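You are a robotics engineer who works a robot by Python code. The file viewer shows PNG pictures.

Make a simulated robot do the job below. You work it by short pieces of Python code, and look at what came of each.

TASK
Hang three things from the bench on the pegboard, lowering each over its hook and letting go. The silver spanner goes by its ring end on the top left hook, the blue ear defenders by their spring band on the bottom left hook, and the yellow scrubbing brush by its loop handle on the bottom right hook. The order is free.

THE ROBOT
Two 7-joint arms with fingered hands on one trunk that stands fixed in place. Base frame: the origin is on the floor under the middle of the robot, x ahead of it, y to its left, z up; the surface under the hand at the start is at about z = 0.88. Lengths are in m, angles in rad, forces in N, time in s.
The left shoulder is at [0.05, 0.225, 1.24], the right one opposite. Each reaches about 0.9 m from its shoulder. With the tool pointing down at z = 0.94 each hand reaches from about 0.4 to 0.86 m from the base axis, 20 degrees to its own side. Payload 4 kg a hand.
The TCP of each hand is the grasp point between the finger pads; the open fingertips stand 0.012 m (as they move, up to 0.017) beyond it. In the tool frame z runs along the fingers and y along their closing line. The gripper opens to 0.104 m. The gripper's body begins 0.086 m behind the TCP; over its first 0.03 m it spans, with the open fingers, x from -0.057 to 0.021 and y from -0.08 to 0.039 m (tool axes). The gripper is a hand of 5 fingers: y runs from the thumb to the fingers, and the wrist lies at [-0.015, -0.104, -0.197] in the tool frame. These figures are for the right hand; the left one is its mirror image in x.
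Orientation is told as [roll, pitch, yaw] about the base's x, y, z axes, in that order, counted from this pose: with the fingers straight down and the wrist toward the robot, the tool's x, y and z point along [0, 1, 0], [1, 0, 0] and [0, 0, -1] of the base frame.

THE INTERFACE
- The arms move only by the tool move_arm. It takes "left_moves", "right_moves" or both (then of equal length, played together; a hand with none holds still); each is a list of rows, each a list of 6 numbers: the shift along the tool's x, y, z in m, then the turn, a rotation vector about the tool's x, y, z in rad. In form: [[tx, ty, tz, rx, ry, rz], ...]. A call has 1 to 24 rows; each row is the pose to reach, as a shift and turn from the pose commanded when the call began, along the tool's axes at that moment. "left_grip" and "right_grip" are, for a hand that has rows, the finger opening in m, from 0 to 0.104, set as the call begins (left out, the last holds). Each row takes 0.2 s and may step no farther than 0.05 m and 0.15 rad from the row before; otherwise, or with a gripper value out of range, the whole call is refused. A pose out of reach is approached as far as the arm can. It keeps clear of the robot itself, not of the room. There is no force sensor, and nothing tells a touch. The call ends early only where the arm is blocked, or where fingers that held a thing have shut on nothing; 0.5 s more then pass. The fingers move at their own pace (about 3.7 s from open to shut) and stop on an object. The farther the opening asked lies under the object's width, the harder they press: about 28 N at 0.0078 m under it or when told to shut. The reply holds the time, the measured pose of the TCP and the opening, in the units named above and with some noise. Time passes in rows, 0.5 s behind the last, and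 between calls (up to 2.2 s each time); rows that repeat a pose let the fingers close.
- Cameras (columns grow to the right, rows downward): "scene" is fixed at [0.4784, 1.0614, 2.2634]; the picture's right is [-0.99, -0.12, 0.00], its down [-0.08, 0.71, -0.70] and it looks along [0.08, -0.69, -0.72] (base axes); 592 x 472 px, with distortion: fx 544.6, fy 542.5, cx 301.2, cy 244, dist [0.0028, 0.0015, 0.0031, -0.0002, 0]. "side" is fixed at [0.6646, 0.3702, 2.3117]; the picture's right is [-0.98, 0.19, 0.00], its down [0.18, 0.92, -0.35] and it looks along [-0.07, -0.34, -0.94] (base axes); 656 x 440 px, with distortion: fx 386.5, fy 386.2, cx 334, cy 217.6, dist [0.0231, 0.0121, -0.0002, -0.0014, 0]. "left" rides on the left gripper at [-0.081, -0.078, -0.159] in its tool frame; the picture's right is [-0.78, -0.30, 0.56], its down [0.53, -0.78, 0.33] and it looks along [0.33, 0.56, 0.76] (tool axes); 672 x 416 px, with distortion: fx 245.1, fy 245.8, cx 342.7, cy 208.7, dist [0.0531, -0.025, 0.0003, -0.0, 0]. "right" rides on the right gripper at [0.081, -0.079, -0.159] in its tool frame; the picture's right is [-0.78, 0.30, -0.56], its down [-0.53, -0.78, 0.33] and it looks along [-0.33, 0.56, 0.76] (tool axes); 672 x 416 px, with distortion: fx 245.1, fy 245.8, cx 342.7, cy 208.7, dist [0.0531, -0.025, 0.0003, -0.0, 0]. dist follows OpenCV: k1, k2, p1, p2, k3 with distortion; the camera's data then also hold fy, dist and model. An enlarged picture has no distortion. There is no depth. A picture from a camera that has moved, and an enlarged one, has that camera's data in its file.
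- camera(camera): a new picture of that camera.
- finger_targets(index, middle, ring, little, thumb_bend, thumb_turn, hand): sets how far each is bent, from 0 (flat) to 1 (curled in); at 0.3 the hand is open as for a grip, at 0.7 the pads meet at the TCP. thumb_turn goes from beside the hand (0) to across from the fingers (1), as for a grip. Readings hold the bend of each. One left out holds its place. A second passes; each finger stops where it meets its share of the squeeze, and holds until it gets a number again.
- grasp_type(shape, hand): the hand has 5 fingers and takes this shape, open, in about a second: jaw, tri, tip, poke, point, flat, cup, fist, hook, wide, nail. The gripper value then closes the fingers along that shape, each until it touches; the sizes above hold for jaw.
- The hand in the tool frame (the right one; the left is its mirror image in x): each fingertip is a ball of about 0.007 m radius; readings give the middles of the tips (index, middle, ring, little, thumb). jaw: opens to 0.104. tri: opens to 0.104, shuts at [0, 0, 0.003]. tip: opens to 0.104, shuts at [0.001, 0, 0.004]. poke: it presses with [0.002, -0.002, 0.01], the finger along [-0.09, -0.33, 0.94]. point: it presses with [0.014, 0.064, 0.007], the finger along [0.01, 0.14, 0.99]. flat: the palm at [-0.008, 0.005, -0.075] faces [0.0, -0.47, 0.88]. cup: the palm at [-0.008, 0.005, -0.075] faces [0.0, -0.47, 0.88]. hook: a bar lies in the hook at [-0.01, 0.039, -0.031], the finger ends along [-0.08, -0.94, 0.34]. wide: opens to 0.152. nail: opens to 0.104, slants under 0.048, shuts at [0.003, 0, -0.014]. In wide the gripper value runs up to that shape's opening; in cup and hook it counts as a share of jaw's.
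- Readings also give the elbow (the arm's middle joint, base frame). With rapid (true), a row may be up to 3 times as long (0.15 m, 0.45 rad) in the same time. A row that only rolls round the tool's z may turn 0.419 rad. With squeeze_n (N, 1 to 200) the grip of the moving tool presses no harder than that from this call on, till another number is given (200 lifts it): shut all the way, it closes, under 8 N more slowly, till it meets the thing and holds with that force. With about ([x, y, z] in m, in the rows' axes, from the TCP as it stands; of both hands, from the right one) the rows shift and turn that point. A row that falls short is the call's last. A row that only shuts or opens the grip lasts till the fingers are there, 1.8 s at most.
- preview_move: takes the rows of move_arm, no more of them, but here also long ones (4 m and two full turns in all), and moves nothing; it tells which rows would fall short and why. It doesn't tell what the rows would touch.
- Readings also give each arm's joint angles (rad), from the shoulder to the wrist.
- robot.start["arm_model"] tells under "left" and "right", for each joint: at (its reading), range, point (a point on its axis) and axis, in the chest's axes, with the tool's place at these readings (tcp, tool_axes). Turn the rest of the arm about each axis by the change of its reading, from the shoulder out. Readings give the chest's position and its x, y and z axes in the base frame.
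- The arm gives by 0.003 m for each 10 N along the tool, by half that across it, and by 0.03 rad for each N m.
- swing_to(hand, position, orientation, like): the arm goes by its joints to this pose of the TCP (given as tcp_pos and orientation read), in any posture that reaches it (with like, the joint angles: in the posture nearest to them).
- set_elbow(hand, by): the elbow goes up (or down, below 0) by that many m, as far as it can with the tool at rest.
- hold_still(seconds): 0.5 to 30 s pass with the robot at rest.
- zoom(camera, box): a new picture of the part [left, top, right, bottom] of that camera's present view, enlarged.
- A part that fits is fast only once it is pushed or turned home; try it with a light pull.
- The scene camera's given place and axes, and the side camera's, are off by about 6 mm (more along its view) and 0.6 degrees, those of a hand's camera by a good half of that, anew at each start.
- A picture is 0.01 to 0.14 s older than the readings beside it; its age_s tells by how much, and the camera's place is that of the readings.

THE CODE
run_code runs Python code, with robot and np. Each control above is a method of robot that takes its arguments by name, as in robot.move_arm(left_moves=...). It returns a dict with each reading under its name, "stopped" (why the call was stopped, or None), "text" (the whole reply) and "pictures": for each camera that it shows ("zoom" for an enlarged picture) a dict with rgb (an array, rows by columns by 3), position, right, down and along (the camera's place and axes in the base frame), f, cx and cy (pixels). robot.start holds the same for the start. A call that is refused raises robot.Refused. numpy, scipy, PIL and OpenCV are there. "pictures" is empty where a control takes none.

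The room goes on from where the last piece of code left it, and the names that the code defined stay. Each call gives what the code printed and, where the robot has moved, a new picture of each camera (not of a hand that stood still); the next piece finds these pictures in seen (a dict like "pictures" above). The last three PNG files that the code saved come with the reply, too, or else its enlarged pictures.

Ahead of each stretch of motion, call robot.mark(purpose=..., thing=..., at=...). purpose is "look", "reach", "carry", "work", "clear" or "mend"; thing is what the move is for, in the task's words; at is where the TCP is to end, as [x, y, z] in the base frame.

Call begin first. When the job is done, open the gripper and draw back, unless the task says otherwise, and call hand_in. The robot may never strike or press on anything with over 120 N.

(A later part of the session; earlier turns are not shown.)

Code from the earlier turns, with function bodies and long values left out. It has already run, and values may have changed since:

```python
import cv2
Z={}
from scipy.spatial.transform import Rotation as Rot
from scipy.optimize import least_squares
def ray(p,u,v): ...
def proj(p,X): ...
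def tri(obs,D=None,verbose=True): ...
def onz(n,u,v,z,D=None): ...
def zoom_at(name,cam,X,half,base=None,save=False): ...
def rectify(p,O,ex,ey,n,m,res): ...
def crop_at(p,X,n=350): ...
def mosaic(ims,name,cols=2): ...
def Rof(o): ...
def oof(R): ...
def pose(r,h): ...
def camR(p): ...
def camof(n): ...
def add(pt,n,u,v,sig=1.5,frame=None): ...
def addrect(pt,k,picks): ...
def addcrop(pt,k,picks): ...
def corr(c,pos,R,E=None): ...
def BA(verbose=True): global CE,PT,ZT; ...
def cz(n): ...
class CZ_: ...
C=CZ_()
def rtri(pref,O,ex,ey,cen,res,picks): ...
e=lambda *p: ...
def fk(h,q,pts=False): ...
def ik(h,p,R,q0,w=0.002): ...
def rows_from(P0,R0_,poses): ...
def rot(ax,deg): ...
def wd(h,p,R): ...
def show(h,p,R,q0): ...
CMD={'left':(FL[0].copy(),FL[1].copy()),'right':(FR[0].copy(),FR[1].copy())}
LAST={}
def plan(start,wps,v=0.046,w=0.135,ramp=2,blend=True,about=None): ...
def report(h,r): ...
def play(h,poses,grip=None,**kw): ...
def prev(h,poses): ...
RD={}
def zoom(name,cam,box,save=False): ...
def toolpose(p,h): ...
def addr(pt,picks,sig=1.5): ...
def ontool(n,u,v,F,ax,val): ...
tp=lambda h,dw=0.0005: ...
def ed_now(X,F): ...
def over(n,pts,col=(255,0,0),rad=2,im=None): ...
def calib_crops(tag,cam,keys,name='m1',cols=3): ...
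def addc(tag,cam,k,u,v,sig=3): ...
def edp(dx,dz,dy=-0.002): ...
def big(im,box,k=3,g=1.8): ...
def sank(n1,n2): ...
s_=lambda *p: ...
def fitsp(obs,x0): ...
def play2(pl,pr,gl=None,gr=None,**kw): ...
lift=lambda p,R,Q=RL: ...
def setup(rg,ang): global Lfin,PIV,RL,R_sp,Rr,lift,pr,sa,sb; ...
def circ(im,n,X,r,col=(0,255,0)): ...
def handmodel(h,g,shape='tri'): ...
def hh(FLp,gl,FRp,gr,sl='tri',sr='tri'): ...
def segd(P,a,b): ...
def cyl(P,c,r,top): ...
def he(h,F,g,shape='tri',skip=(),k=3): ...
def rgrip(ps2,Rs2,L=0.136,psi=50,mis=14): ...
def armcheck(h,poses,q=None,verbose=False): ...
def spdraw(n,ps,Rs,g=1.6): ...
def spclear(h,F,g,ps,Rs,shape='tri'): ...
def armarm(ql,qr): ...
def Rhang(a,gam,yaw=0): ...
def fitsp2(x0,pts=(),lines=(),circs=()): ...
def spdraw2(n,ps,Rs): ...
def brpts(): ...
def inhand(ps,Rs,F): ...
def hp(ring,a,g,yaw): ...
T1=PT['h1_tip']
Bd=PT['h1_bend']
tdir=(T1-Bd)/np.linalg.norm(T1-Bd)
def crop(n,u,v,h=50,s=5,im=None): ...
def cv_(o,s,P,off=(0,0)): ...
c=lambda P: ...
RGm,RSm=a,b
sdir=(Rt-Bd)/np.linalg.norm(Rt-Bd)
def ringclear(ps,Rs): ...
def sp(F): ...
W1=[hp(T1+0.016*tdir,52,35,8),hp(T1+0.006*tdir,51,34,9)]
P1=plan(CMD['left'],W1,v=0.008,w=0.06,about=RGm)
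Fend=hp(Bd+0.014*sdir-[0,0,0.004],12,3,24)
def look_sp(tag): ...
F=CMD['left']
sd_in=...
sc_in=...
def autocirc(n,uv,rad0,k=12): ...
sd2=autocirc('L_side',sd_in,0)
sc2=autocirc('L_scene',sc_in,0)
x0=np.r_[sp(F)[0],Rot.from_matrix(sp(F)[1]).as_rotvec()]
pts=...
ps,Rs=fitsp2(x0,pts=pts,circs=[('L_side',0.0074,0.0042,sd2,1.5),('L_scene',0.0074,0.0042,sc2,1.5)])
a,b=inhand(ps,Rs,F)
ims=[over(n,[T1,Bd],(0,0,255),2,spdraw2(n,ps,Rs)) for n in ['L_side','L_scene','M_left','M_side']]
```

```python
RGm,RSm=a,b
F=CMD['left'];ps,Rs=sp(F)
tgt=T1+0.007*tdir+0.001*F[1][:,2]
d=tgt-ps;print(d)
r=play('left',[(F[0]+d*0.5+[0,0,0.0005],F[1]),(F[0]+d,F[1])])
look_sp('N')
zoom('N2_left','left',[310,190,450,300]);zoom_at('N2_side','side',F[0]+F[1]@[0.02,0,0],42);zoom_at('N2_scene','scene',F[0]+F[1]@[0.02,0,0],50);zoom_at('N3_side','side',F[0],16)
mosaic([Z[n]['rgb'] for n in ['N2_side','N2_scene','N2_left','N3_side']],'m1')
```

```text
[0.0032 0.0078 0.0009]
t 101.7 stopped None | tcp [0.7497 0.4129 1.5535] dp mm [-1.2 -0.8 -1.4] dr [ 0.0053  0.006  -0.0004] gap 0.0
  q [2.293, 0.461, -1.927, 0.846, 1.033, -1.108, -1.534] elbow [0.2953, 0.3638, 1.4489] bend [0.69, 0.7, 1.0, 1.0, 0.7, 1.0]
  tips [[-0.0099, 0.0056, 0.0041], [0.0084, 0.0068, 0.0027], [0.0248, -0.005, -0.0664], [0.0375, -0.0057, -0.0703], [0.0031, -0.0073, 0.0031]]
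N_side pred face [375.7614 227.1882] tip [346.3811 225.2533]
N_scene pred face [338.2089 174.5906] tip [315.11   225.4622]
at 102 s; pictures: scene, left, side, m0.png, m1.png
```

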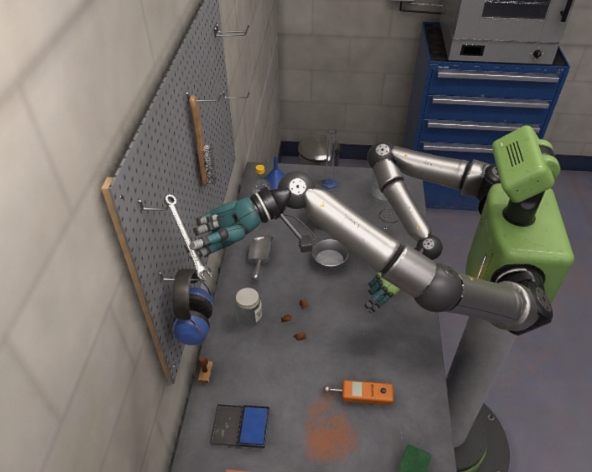

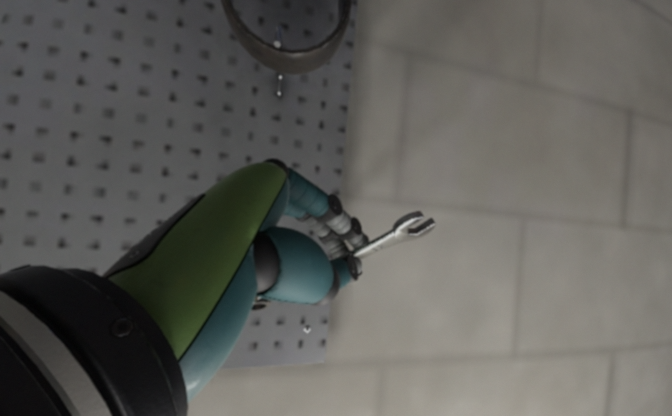

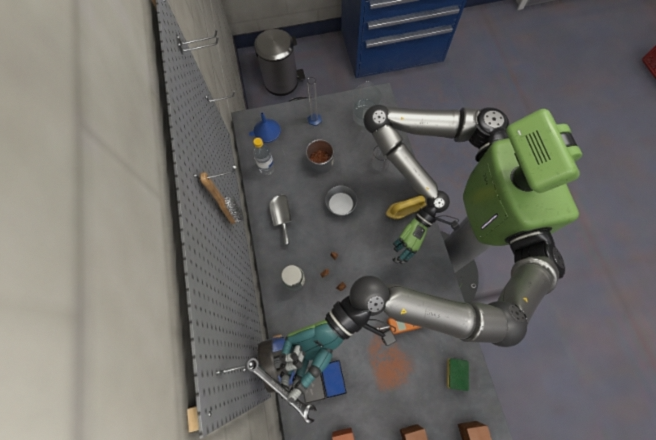

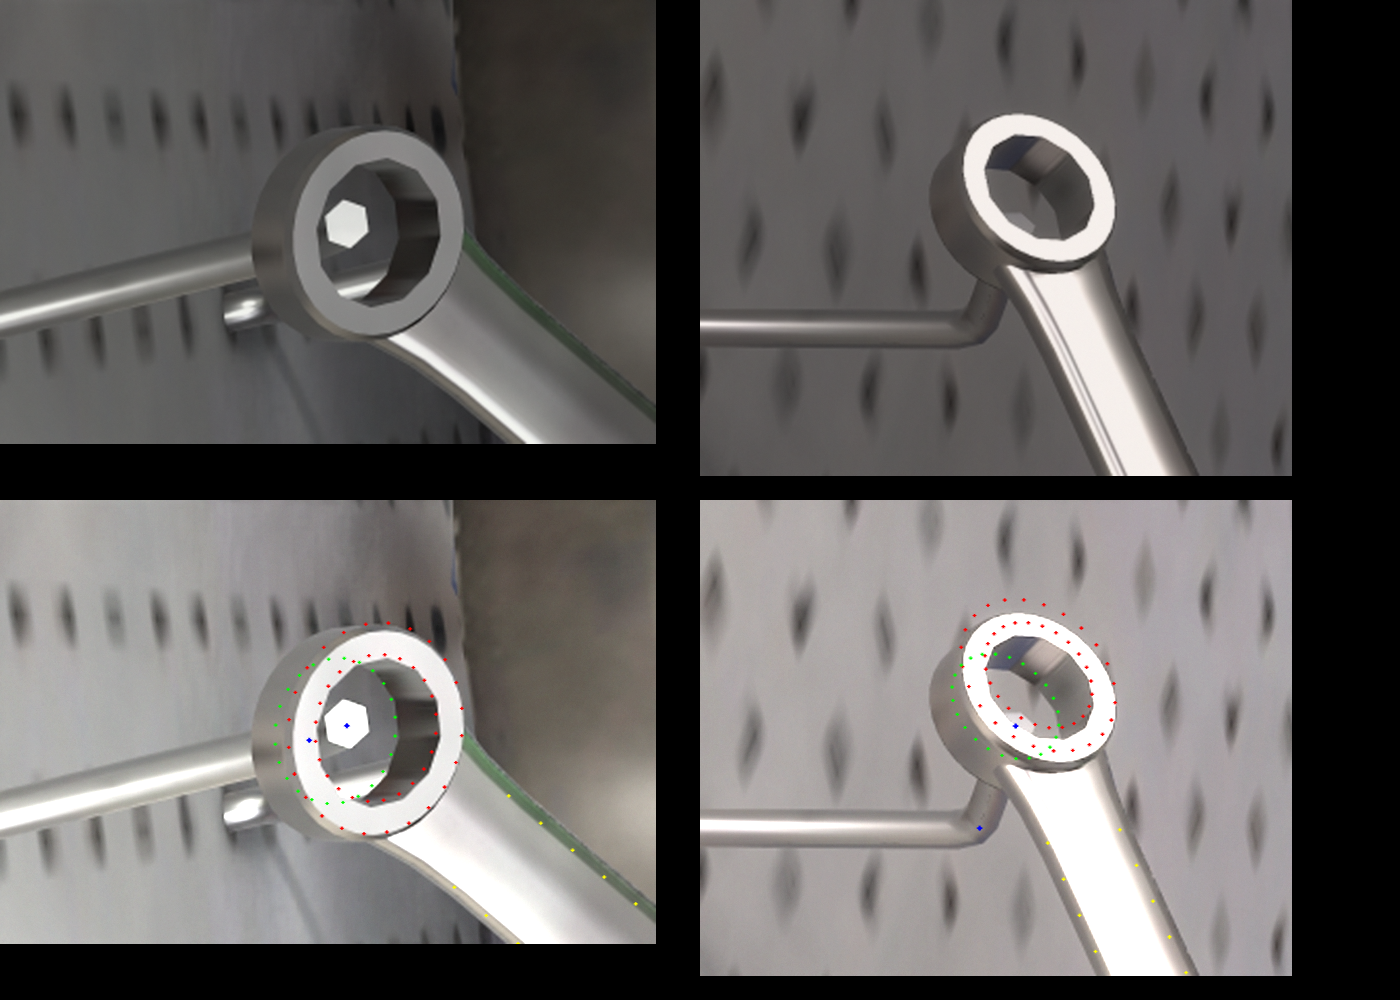

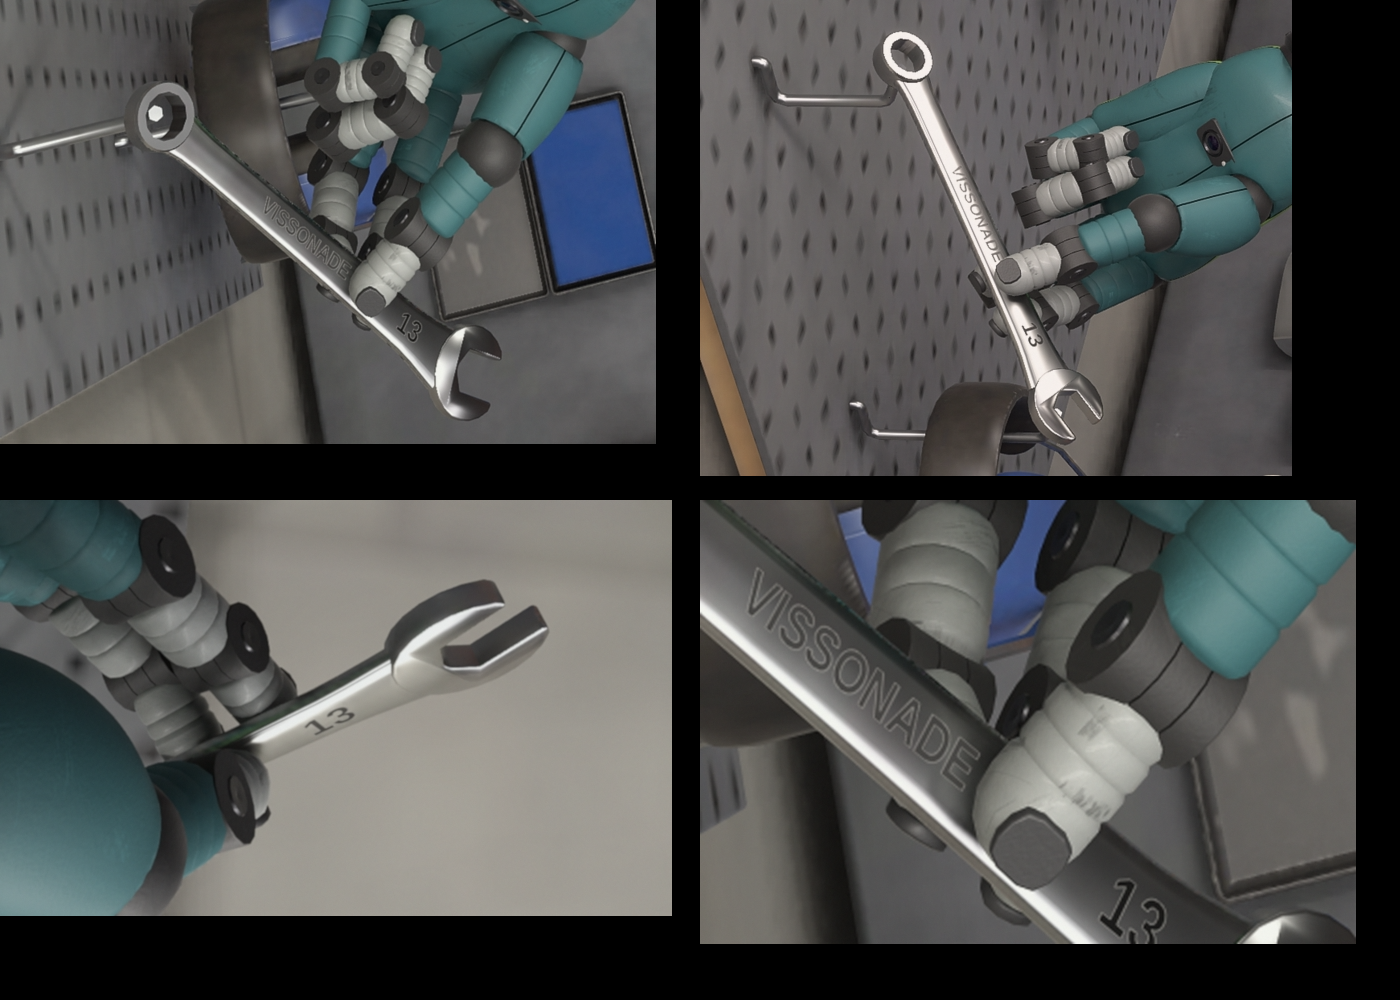

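```python
def upd(tag,sd,sc):
    global RGm
    F=CMD['left'];ps,Rs=sp(F)
    X=tri([(tag+'_side',*sd),(tag+'_scene',*sc)],C)-Rs@[0,0,0.0042]
    print('ring',X,'vs pred mm',(X-ps)*1000,'rel tip',(X-T1)*1000,'rel bend',(X-Bd)*1000,'clear',ringclear(X,Rs))
    RGm=F[1].T@(X-F[0])
upd('N',(379,232),(340,187))
P2=plan(CMD['left'],[hp(T1-0.001*tdir,48.5,33,8),hp(Bd+0.009*tdir,47,30,10)],v=0.006,w=0.05,ramp=1,about=RGm)
print(len(P2),[round(float(ringclear(*sp(f)))*1000,1) for f in P2])
r=play('left',P2)
look_sp('O')
```

```text
[0.8019 0.3496 1.609 ] res mm [0.1 0.1]
ring [0.8047 0.3492 1.6059] vs pred mm [-0.0273  0.4812 -1.6055] rel tip [-2.2527  1.1939  5.0778] rel bend [-10.0214   1.0165  22.9041] clear 0.003321510393180261
5 [3.4, 3.4, 3.3, 3.2, 3.1]
t 103.2 stopped None | tcp [0.753  0.4015 1.5344] dp mm [-0.1 -1.6  0.3] dr [ 0.0066 -0.0007 -0.0017] gap 0.0
  q [2.26, 0.408, -1.923, 0.806, 1.011, -1.171, -1.4] elbow [0.3084, 0.3487, 1.4448] bend [0.69, 0.7, 1.0, 1.0, 0.7, 1.0]
  tips [[-0.0108, 0.0057, 0.0032], [0.0084, 0.0068, 0.0027], [0.0248, -0.005, -0.0664], [0.0375, -0.0057, -0.0703], [0.0008, -0.0071, 0.0028]]
O_side pred face [378.0172 216.4378] tip [377.7811 209.7533]
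O_scene pred face [341.556  177.2641] tip [344.11   136.4622]
at 103 s; pictures: scene, left, side, m0.png
```

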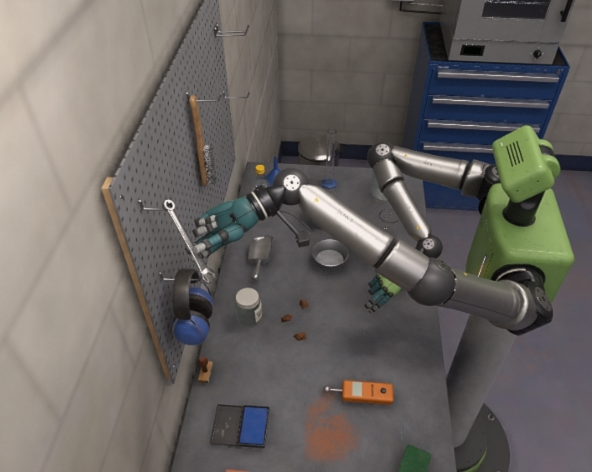

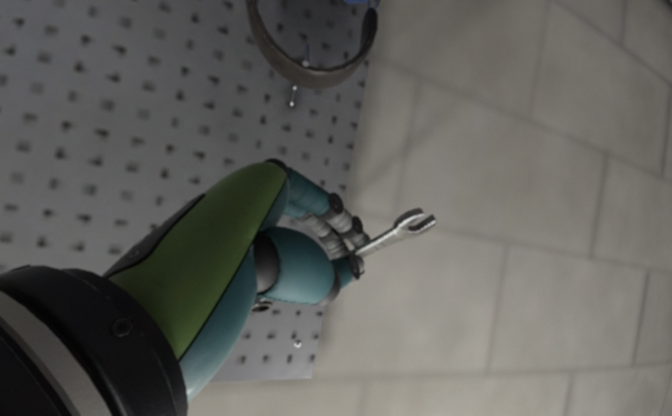

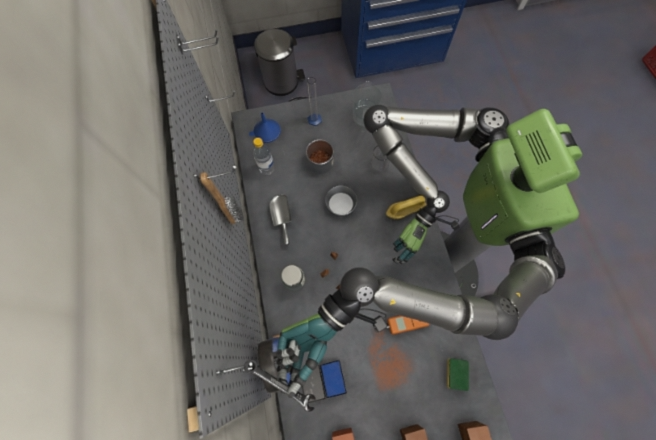

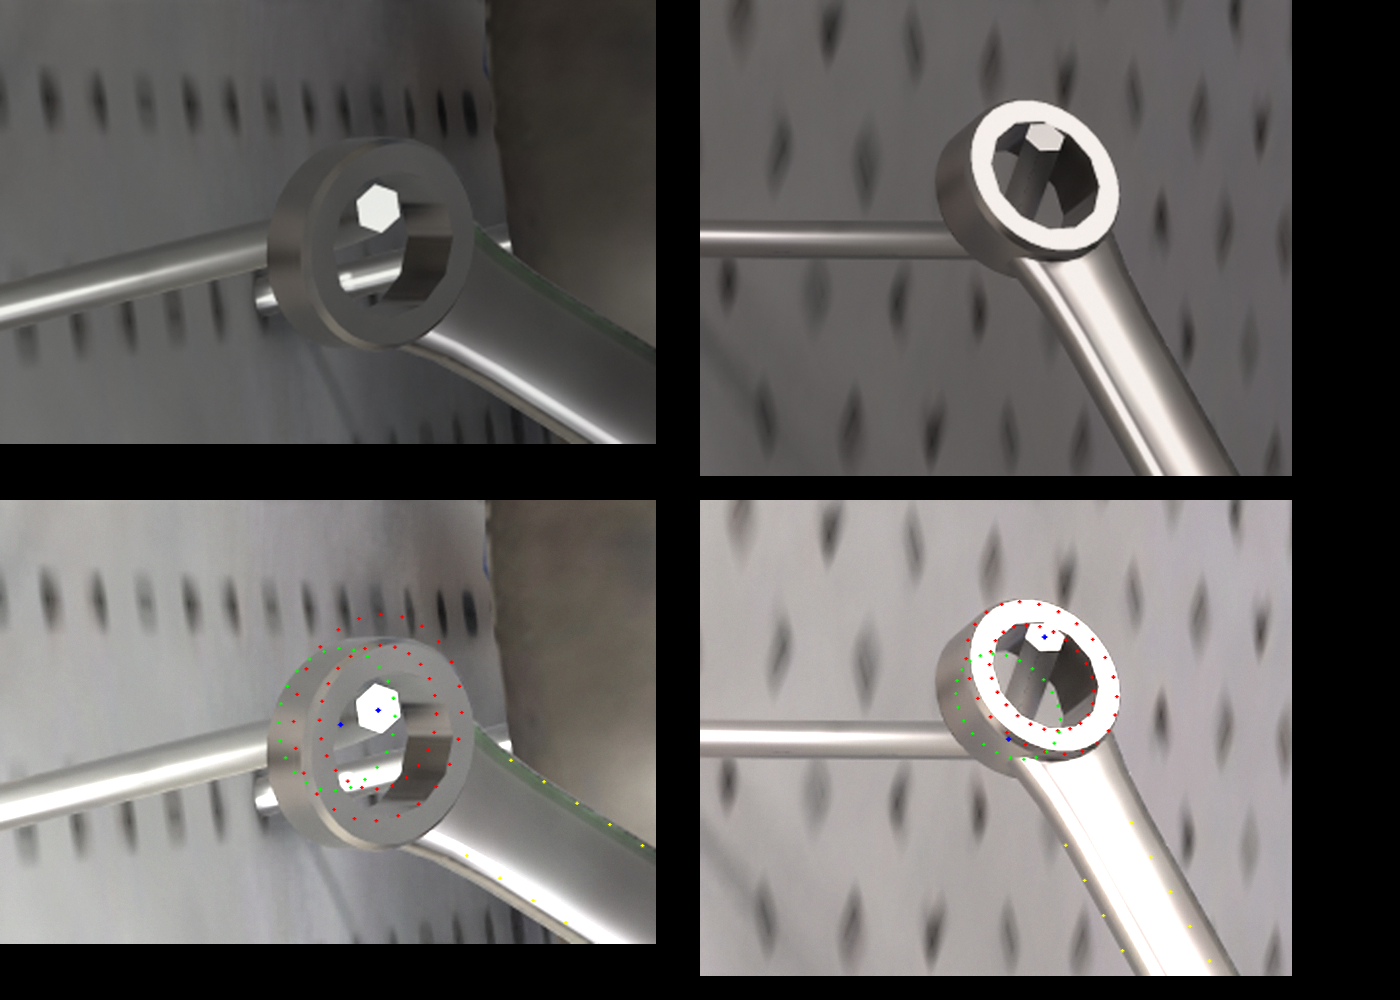

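```python
upd('O',(391,243),(345,175))
F=CMD['left']
zoom('O2_left','left',[310,190,450,300]);zoom_at('O2_side','side',F[0]+F[1]@[0.02,0,0],42);zoom_at('O2_scene','scene',F[0]+F[1]@[0.02,0,0],50);zoom_at('O3_side','side',F[0],16)
mosaic([spdraw2(n,*sp(F)) if n[-4:]!='left' else Z[n]['rgb'] for n in ['O2_side','O2_scene','O2_left','O3_side']],'m1')
mosaic([Z[n]['rgb'] for n in ['O2_side','O2_scene']],'m0')
```

```text
[0.8065 0.3515 1.5975] res mm [0.1 0.1]
ring [0.8093 0.3511 1.5945] vs pred mm [-1.7979  3.0039  3.2474] rel tip [ 2.3754  3.0991 -6.3288] rel bend [-5.3933  2.9218 11.4976] clear 0.0008960617812159345
at 103 s; pictures: m1.png, m0.png
```

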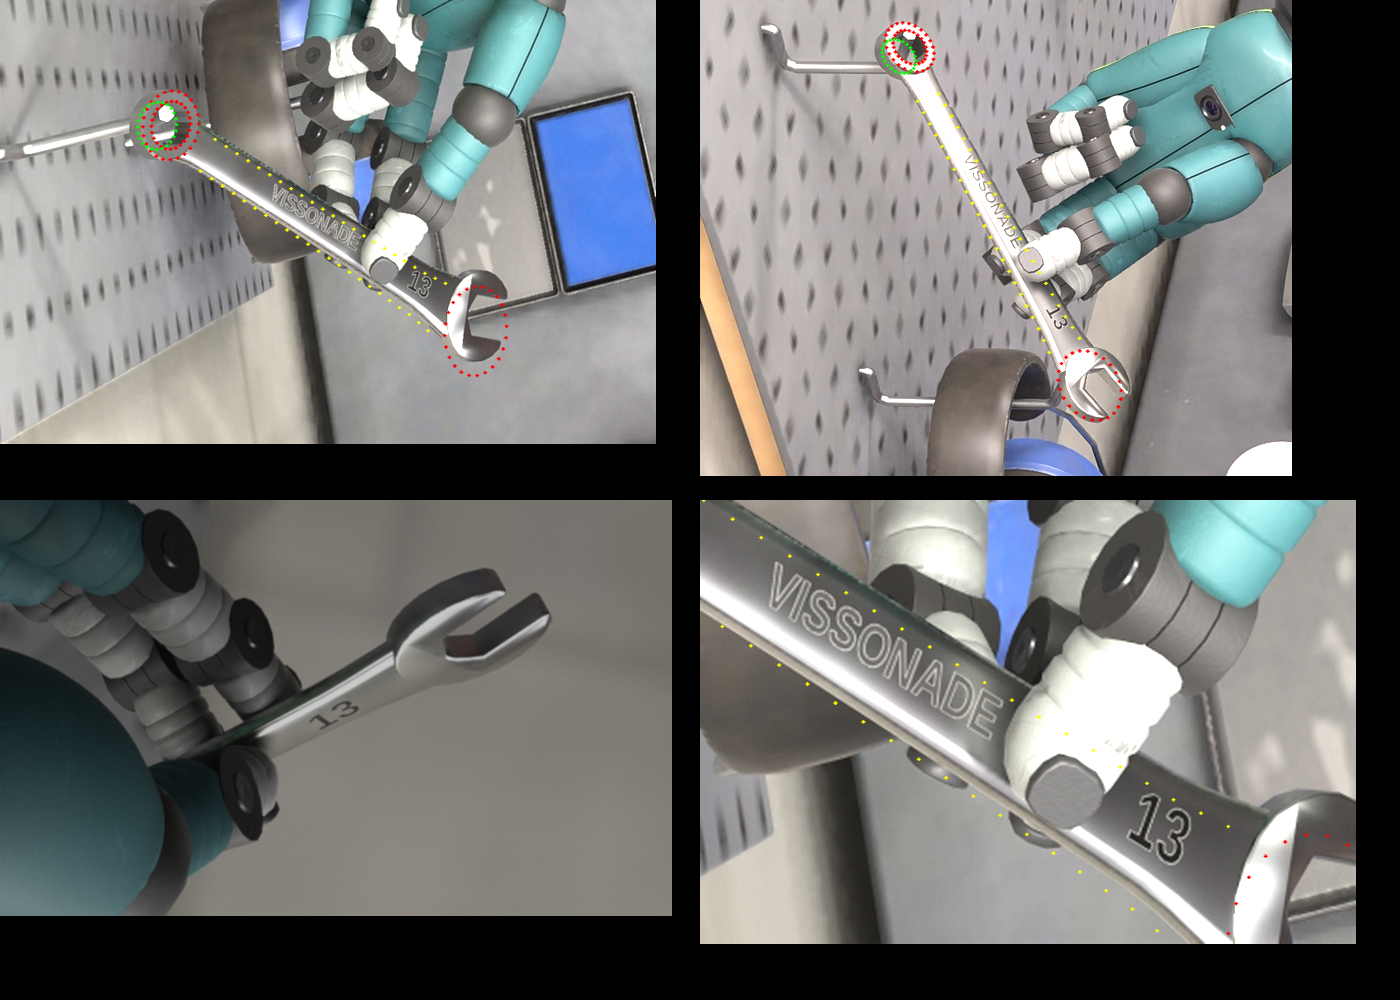

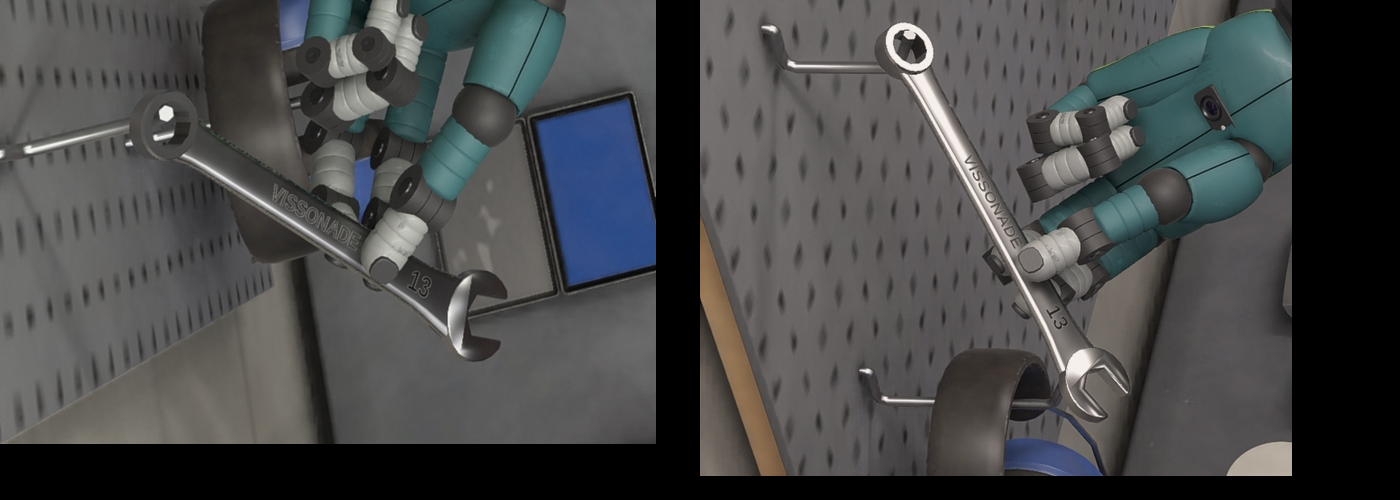

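```python
sd_in=[(396,170),(428,180),(448,208),(453,246),(441,283),(415,309),(385,317),(354,305),(335,275),(331,238),(343,201),(367,177)]
sc_in=[(316,121),(349,123),(378,140),(396,165),(400,193),(392,217),(368,229),(337,224),(309,204),(294,176),(292,150),(299,131)]
x0=np.r_[sp(F)[0],Rot.from_matrix(sp(F)[1]).as_rotvec()]
pts=[('V','O2_side',277,192,2),('13','O2_side',420,285,2),('V','O2_scene',269,160,2),('E','O2_scene',316,243,2),('13','O2_scene',357,317,2),('13','O2_left',334,215,6),('13','O3_side',460,329,4),('E','O3_side',284,215,4)]
ps,Rs=fitsp2(x0,pts=pts,circs=[('O_side',0.0074,0.0042,sd_in,3),('O_scene',0.0074,0.0042,autocirc('O_scene',sc_in,0),1.5)])
print(ps,x0[:3],'rel tip',ps-T1);RGm,RSm=inhand(ps,Rs,F)
print('axis',Rs[:,2],np.degrees(np.arccos(Rs[:,2]@tdir)),'clear',ringclear(ps,Rs))
s_=least_squares(lambda x:Rot.from_matrix(sp(hp(ps,*x))[1].T@Rs).as_rotvec(),[47,30,10]);print('a,g,yaw',s_.x)
W3=[hp(Bd+0.0075*tdir,44,26,12),hp(Bd+0.004*tdir+[0.0003,0,0.0003],40,24,13.5),hp(Bd+[0.0011,0,0.0017],33,20,16),hp(Bd+0.0045*sdir+[0,0,0.0003],26,16,18),hp(Bd+0.008*sdir,22,13,19)]
P3=plan(CMD['left'],W3,v=0.005,w=0.08,ramp=1,about=RGm)
print(len(P3),[round(float(ringclear(*sp(f)))*1000,1) for f in P3]);armcheck('left',P3);prev('left',P3);print(he('left',P3[-1],0.002))
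```

```text
res [ 0.3  1.1 -0.2 -0.3  0.4  0.4  0.4 -0.1 -0.1  0.1 -0.1 -1.   0.1  0.2  1.1  0.4 -0.3  0.3  0.6  0.7  0.6  0.3  0.4  0.8  0.7  0.8  0.8  0.4 -0.2  0.1 -0.1
 -0.1 -0.2 -0.2 -0.3 -0.1  0.1 -0.2 -0.7 -1.2] sd [0.0001 0.0002 0.0002 0.0158 0.0073 0.0075]
[0.8092 0.3511 1.5946] [0.8093 0.3511 1.5945] rel tip [ 0.0023  0.0031 -0.0062]
ring tool [ 0.0974  0.0044 -0.0036] rot vs nominal deg [6.3097 4.1976 2.8286]
   0.085 [0.0127 0.0005 0.0025]
   0.095 [ 0.0027 -0.      0.0032]
   0.105 [-0.0072 -0.0005  0.0039]
axis [-0.6831  0.0966  0.7239] 20.67432166283361 clear 0.0008710948698260968
a,g,yaw [46.3762 28.5664 10.1512]
8 [1.9, 2.6, 2.6, 2.7, 2.9, 2.5, 2.3, 2.5]
left arm clearance [(71, 'trunk'), (203, 'board'), (360, 'table'), (361, 'meter')] q end [ 2.15  0.4  -1.89  0.83  0.81 -1.01 -0.81] limit margin [0.71 0.8  0.65 0.77 1.85 0.84 1.62] max step 0.1 elbow [0.3287 0.3446 1.4159]
8 rows; every row is in reach
left fingertips at the last pose, as now bent (base frame): [[0.798, 0.38, 1.482], [0.804, 0.374, 1.499], [0.768, 0.313, 1.512], [0.769, 0.307, 1.523], [0.79, 0.381, 1.497]]
[(42, 'board', 'mid'), (467, 'trunk', 'wrist'), (494, 'meter', 'cam')]
at 103 s; pictures: scene, side
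```

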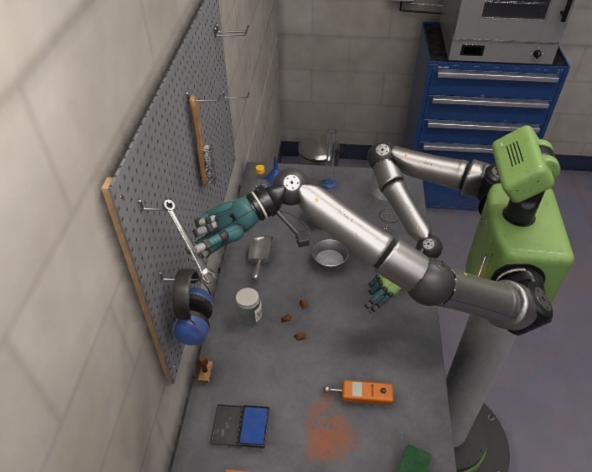

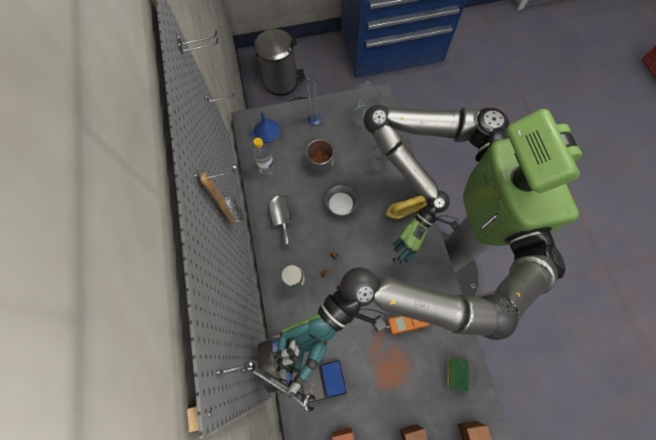

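```python
r=play('left',P3)
look_sp('P')
F=CMD['left']
zoom('P2_left','left',[310,190,450,300]);zoom_at('P2_side','side',F[0]+F[1]@[0.02,0,0],42);zoom_at('P2_scene','scene',F[0]+F[1]@[0.02,0,0],50);zoom('P3_left','left',[210,250,330,345])
mosaic([Z[n]['rgb'] for n in ['P2_side','P2_scene','P2_left','P3_left']],'m1')
```

```text
t 105.3 stopped None | tcp [0.7944 0.3756 1.494 ] dp mm [ 0.2 -1.   0.5] dr [ 0.0026 -0.0008  0.0001] gap 0.0
  q [2.161, 0.398, -1.908, 0.827, 0.826, -1.0, -0.799] elbow [0.3262, 0.343, 1.4182] bend [0.68, 0.72, 1.0, 1.0, 0.71, 1.0]
  tips [[-0.0098, 0.0078, 0.0048], [0.009, 0.0032, 0.001], [0.0248, -0.005, -0.0664], [0.0375, -0.0057, -0.0703], [-0.005, -0.0071, 0.0032]]
P_side pred face [379.9137 229.8936] tip [456.6811 194.4533]
P_scene pred face [344.2987 192.9416] tip [418.0227  92.1377]
at 105 s; pictures: scene, left, side, m0.png, m1.png
```

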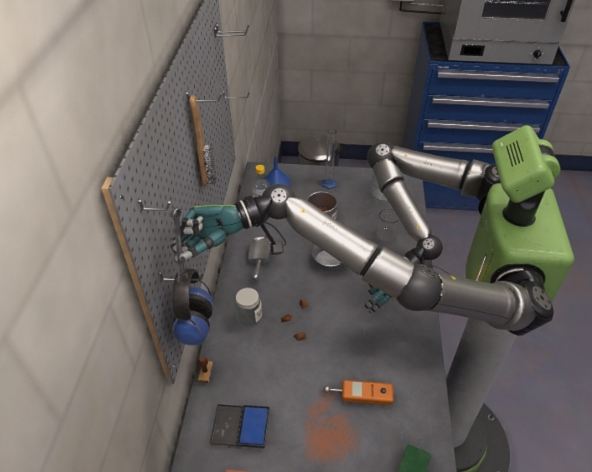

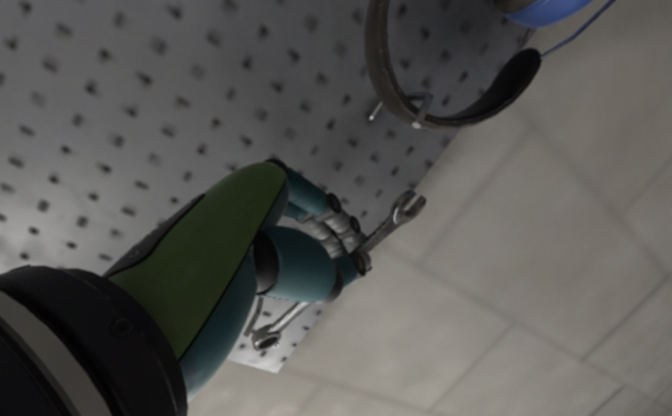

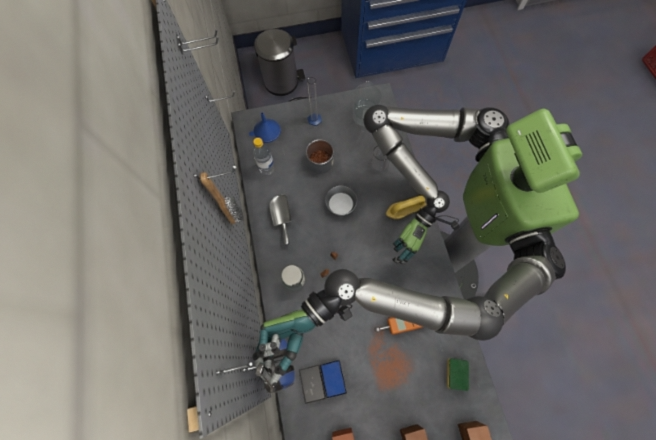

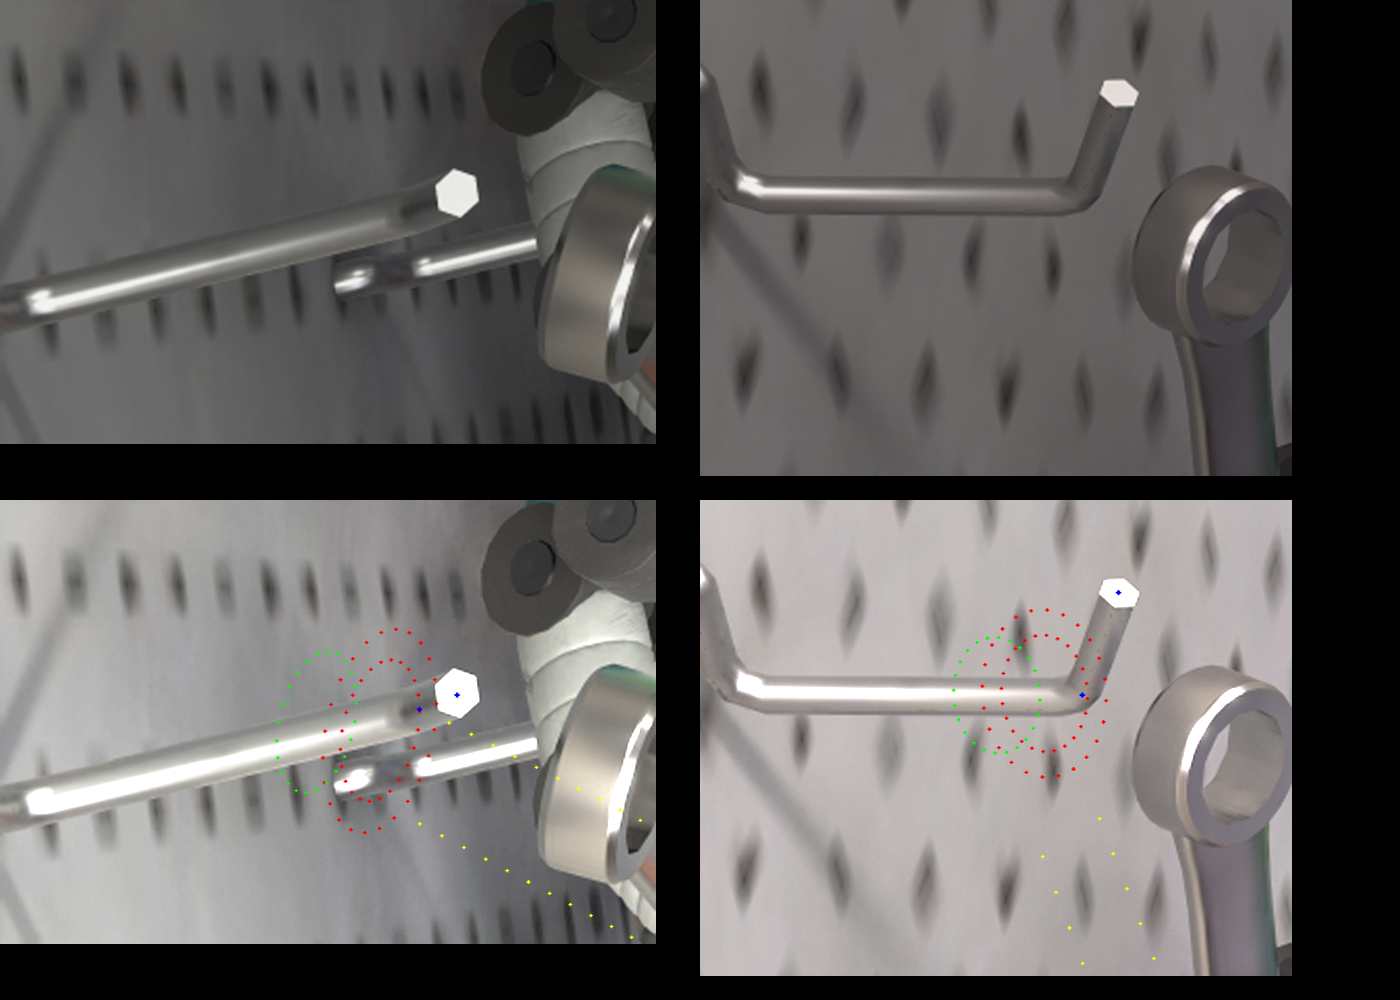

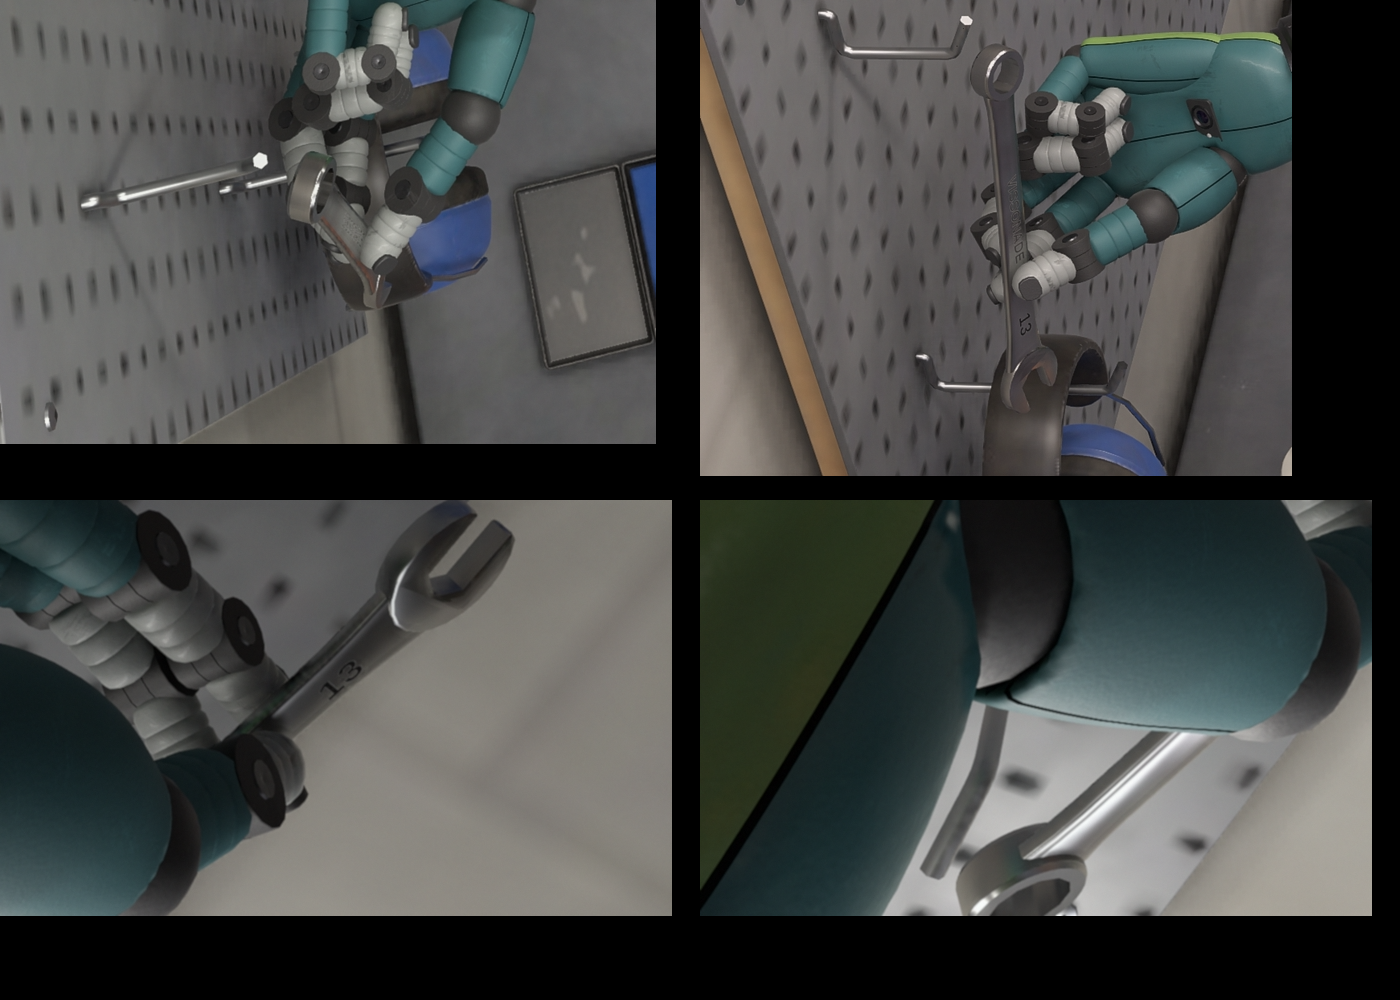

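```python
X=np.array([0.793,0.357,1.585])
zoom_at('Q_side','side',X,14);zoom_at('Q_scene','scene',X,16);zoom('Q_left','left',[235,315,305,360]);zoom_at('Q2_scene','scene',F[0],20)
mosaic([Z[n]['rgb'] for n in ['Q_side','Q_scene','Q_left','Q2_scene']],'m0')
zoom('Q3_left','left',[325,225,395,280]);
g=lambda im:np.clip(255*(im/255.)**0.6,0,255).astype(np.uint8)
mosaic([g(Z[n]['rgb']) for n in ['P2_side','P2_scene','P2_left','Q3_left']],'m1')
```

```text
at 105 s; pictures: m0.png, m1.png
```

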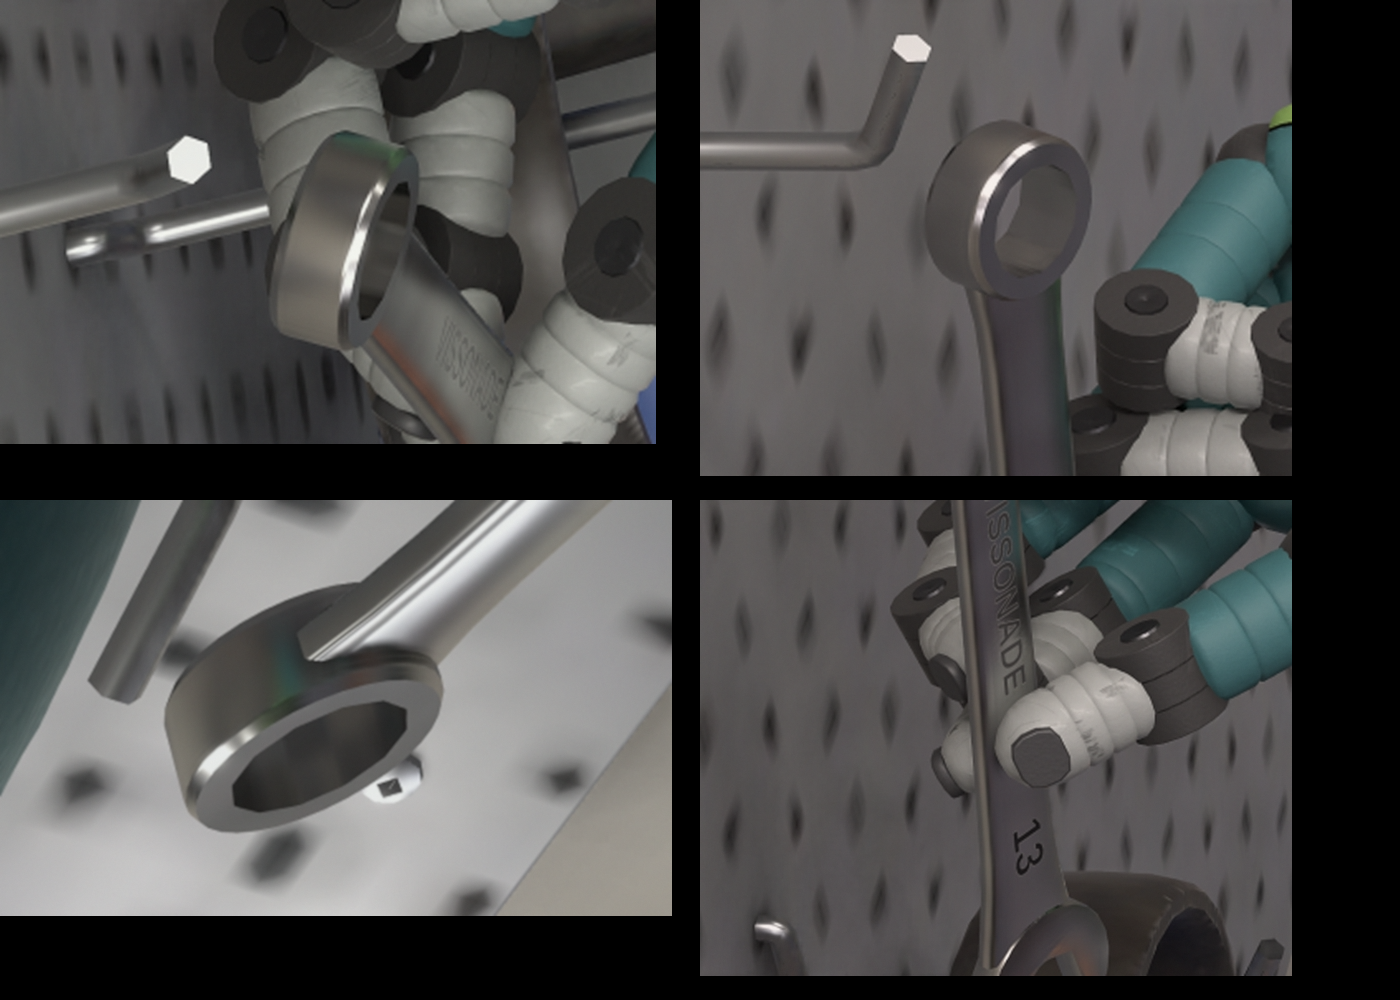

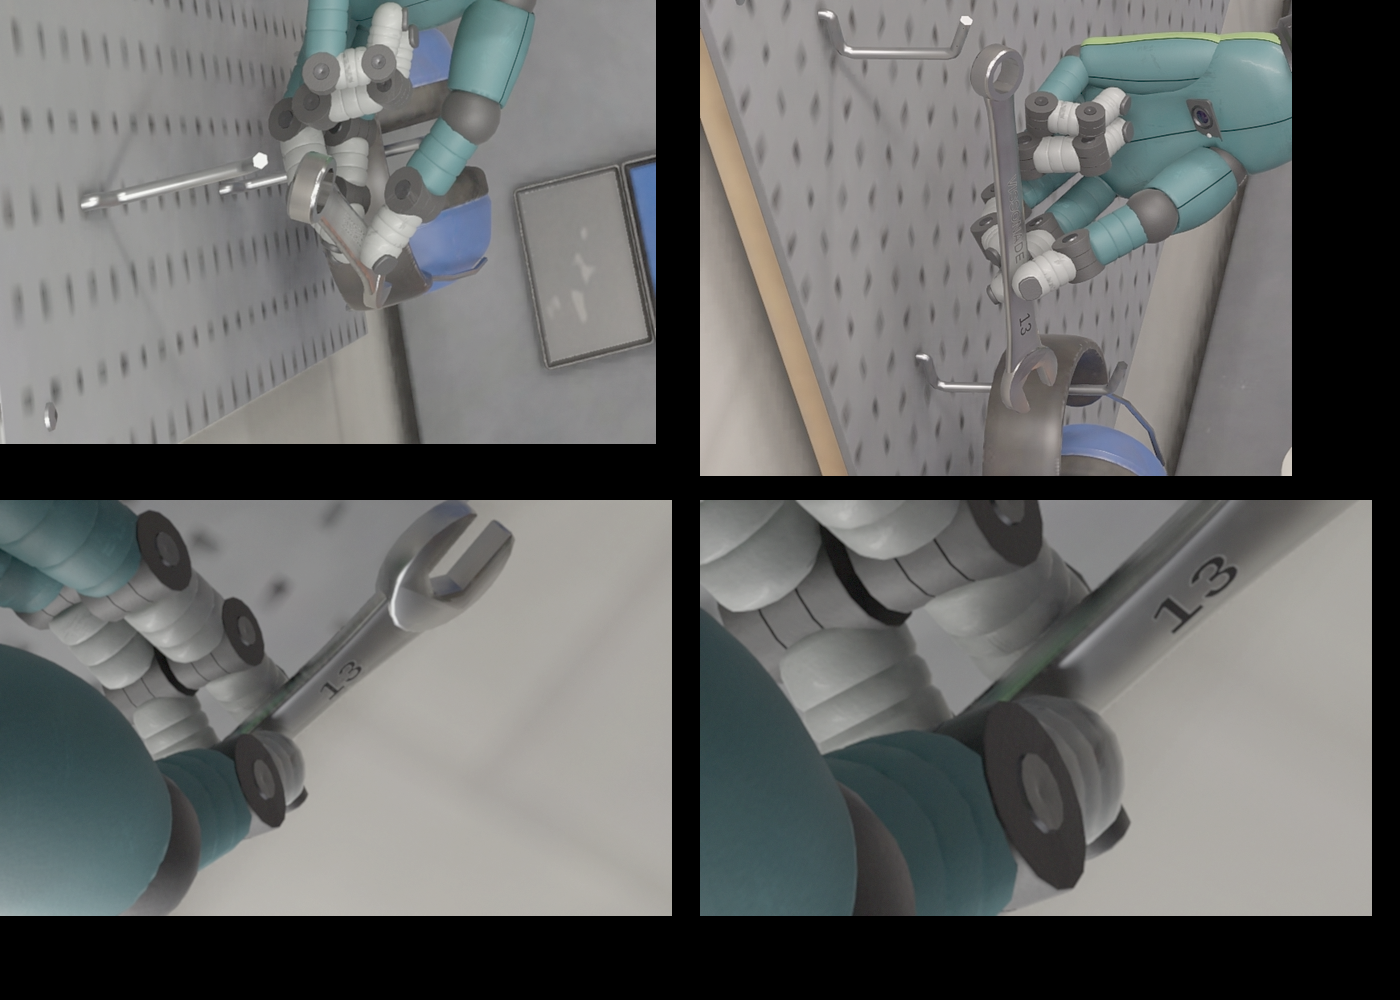

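```python
F=CMD['left']
R0=F[1]@rot([0,0,1],-18)@RSm
x0=np.r_[[0.793,0.357,1.585],Rot.from_matrix(R0).as_rotvec()]
lf_in=[(233,282),(262,247),(305,218),(350,201),(386,199),(406,210),(407,228),(384,260),(345,285),(298,305),(255,311),(235,303)]
pts=[('ring','Q_side',384,251,2),('ring','Q_scene',336,222,2),('E','Q2_scene',314,179,3),('13','Q2_scene',326,346,3),('13','P2_left',343,180,5),('13','Q3_left',497,93,10)]
ps,Rs=fitsp2(x0,pts=pts,circs=[('Q_left',0.0074,0.0042,lf_in,4)])
print(ps,'rel tip',ps-T1);RGm,RSm=inhand(ps,Rs,F)
s_=least_squares(lambda x:Rot.from_matrix(sp(hp(ps,*x))[1].T@Rs).as_rotvec(),[5,10,20]);print('a,g,yaw',s_.x,'clear',ringclear(ps,Rs))
ims=[over(n,[T1,Bd],(0,0,255),2,spdraw2(n,ps,Rs)) for n in ['Q_side','Q_scene','Q_left','P2_left']]
mosaic(ims,'m0')
print(LAST['left']['text'])
```

```text
res [-1.3 -3.8  0.  -2.3  0.1  0.8  0.   0.1  0.1 -1.   0.4 -0.9  0.2  0.1  0.5  0.5 -0.  -0.9 -0.8 -0.1 -0.4 -0.2  0.1  0.3] sd [0.0002 0.0002 0.0002 0.0194 0.0068 0.0194]
[0.7941 0.3583 1.5844] rel tip [-0.0128  0.0103 -0.0163]
ring tool [ 0.0892 -0.0246 -0.0071] rot vs nominal deg [  3.3502   6.2812 -15.031 ]
   0.085 [ 0.0078 -0.0022  0.0028]
   0.095 [-0.0018  0.0004  0.0039]
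   0.105 [-0.0114  0.003   0.0051]
a,g,yaw [ 4.892  12.7141 25.323 ] clear 0.010214640160892826
t: 105.3
left_tcp_pos: [0.7944, 0.3756, 1.494]
left_orientation: [1.682, 0.354, -0.419]
left_finger_gap: 0.0
left_shape: tri
left_bend: [0.68, 0.72, 1.0, 1.0, 0.71, 1.0]
left_fingertips: [[-0.0098, 0.0078, 0.0048], [0.009, 0.0032, 0.001], [0.0248, -0.005, -0.0664], [0.0375, -0.0057, -0.0703], [-0.005, -0.0071, 0.0032]]
left_joint angles: [2.161, 0.398, -1.908, 0.827, 0.826, -1.0, -0.799]
left_elbow: [0.3262, 0.343, 1.4182]
right_tcp_pos: [0.3769, 0.066, 1.0049]
right_orientation: [-0.416, -0.353, 1.058]
right_finger_gap: 0.0494
right_shape: tri
right_bend: [0.5, 0.51, 0.95, 0.96, 0.5, 1.0]
right_fingertips: [[0.0093, 0.032, 0.0047], [-0.0086, 0.0323, 0.0037], [-0.0255, -0.0076, -0.0558], [-0.0363, -0.008, -0.0617], [0.0003, -0.0328, 0.0035]]
right_joint angles: [1.597, 0.339, -1.983, 2.416, 0.161, -1.319, 1.314]
right_elbow: [0.3873, -0.3254, 1.2412]
left joints allow a turn about the tool's z of: [0.349, -2.094]
chest position: [-0.0005, -0.0008, 1.2405]
chest axes: [[1.0, 0.0, 0.0], [0.0, 1.0, 0.0], [0.0, 0.0, 1.0]]
at 105 s; pictures: m0.png
```

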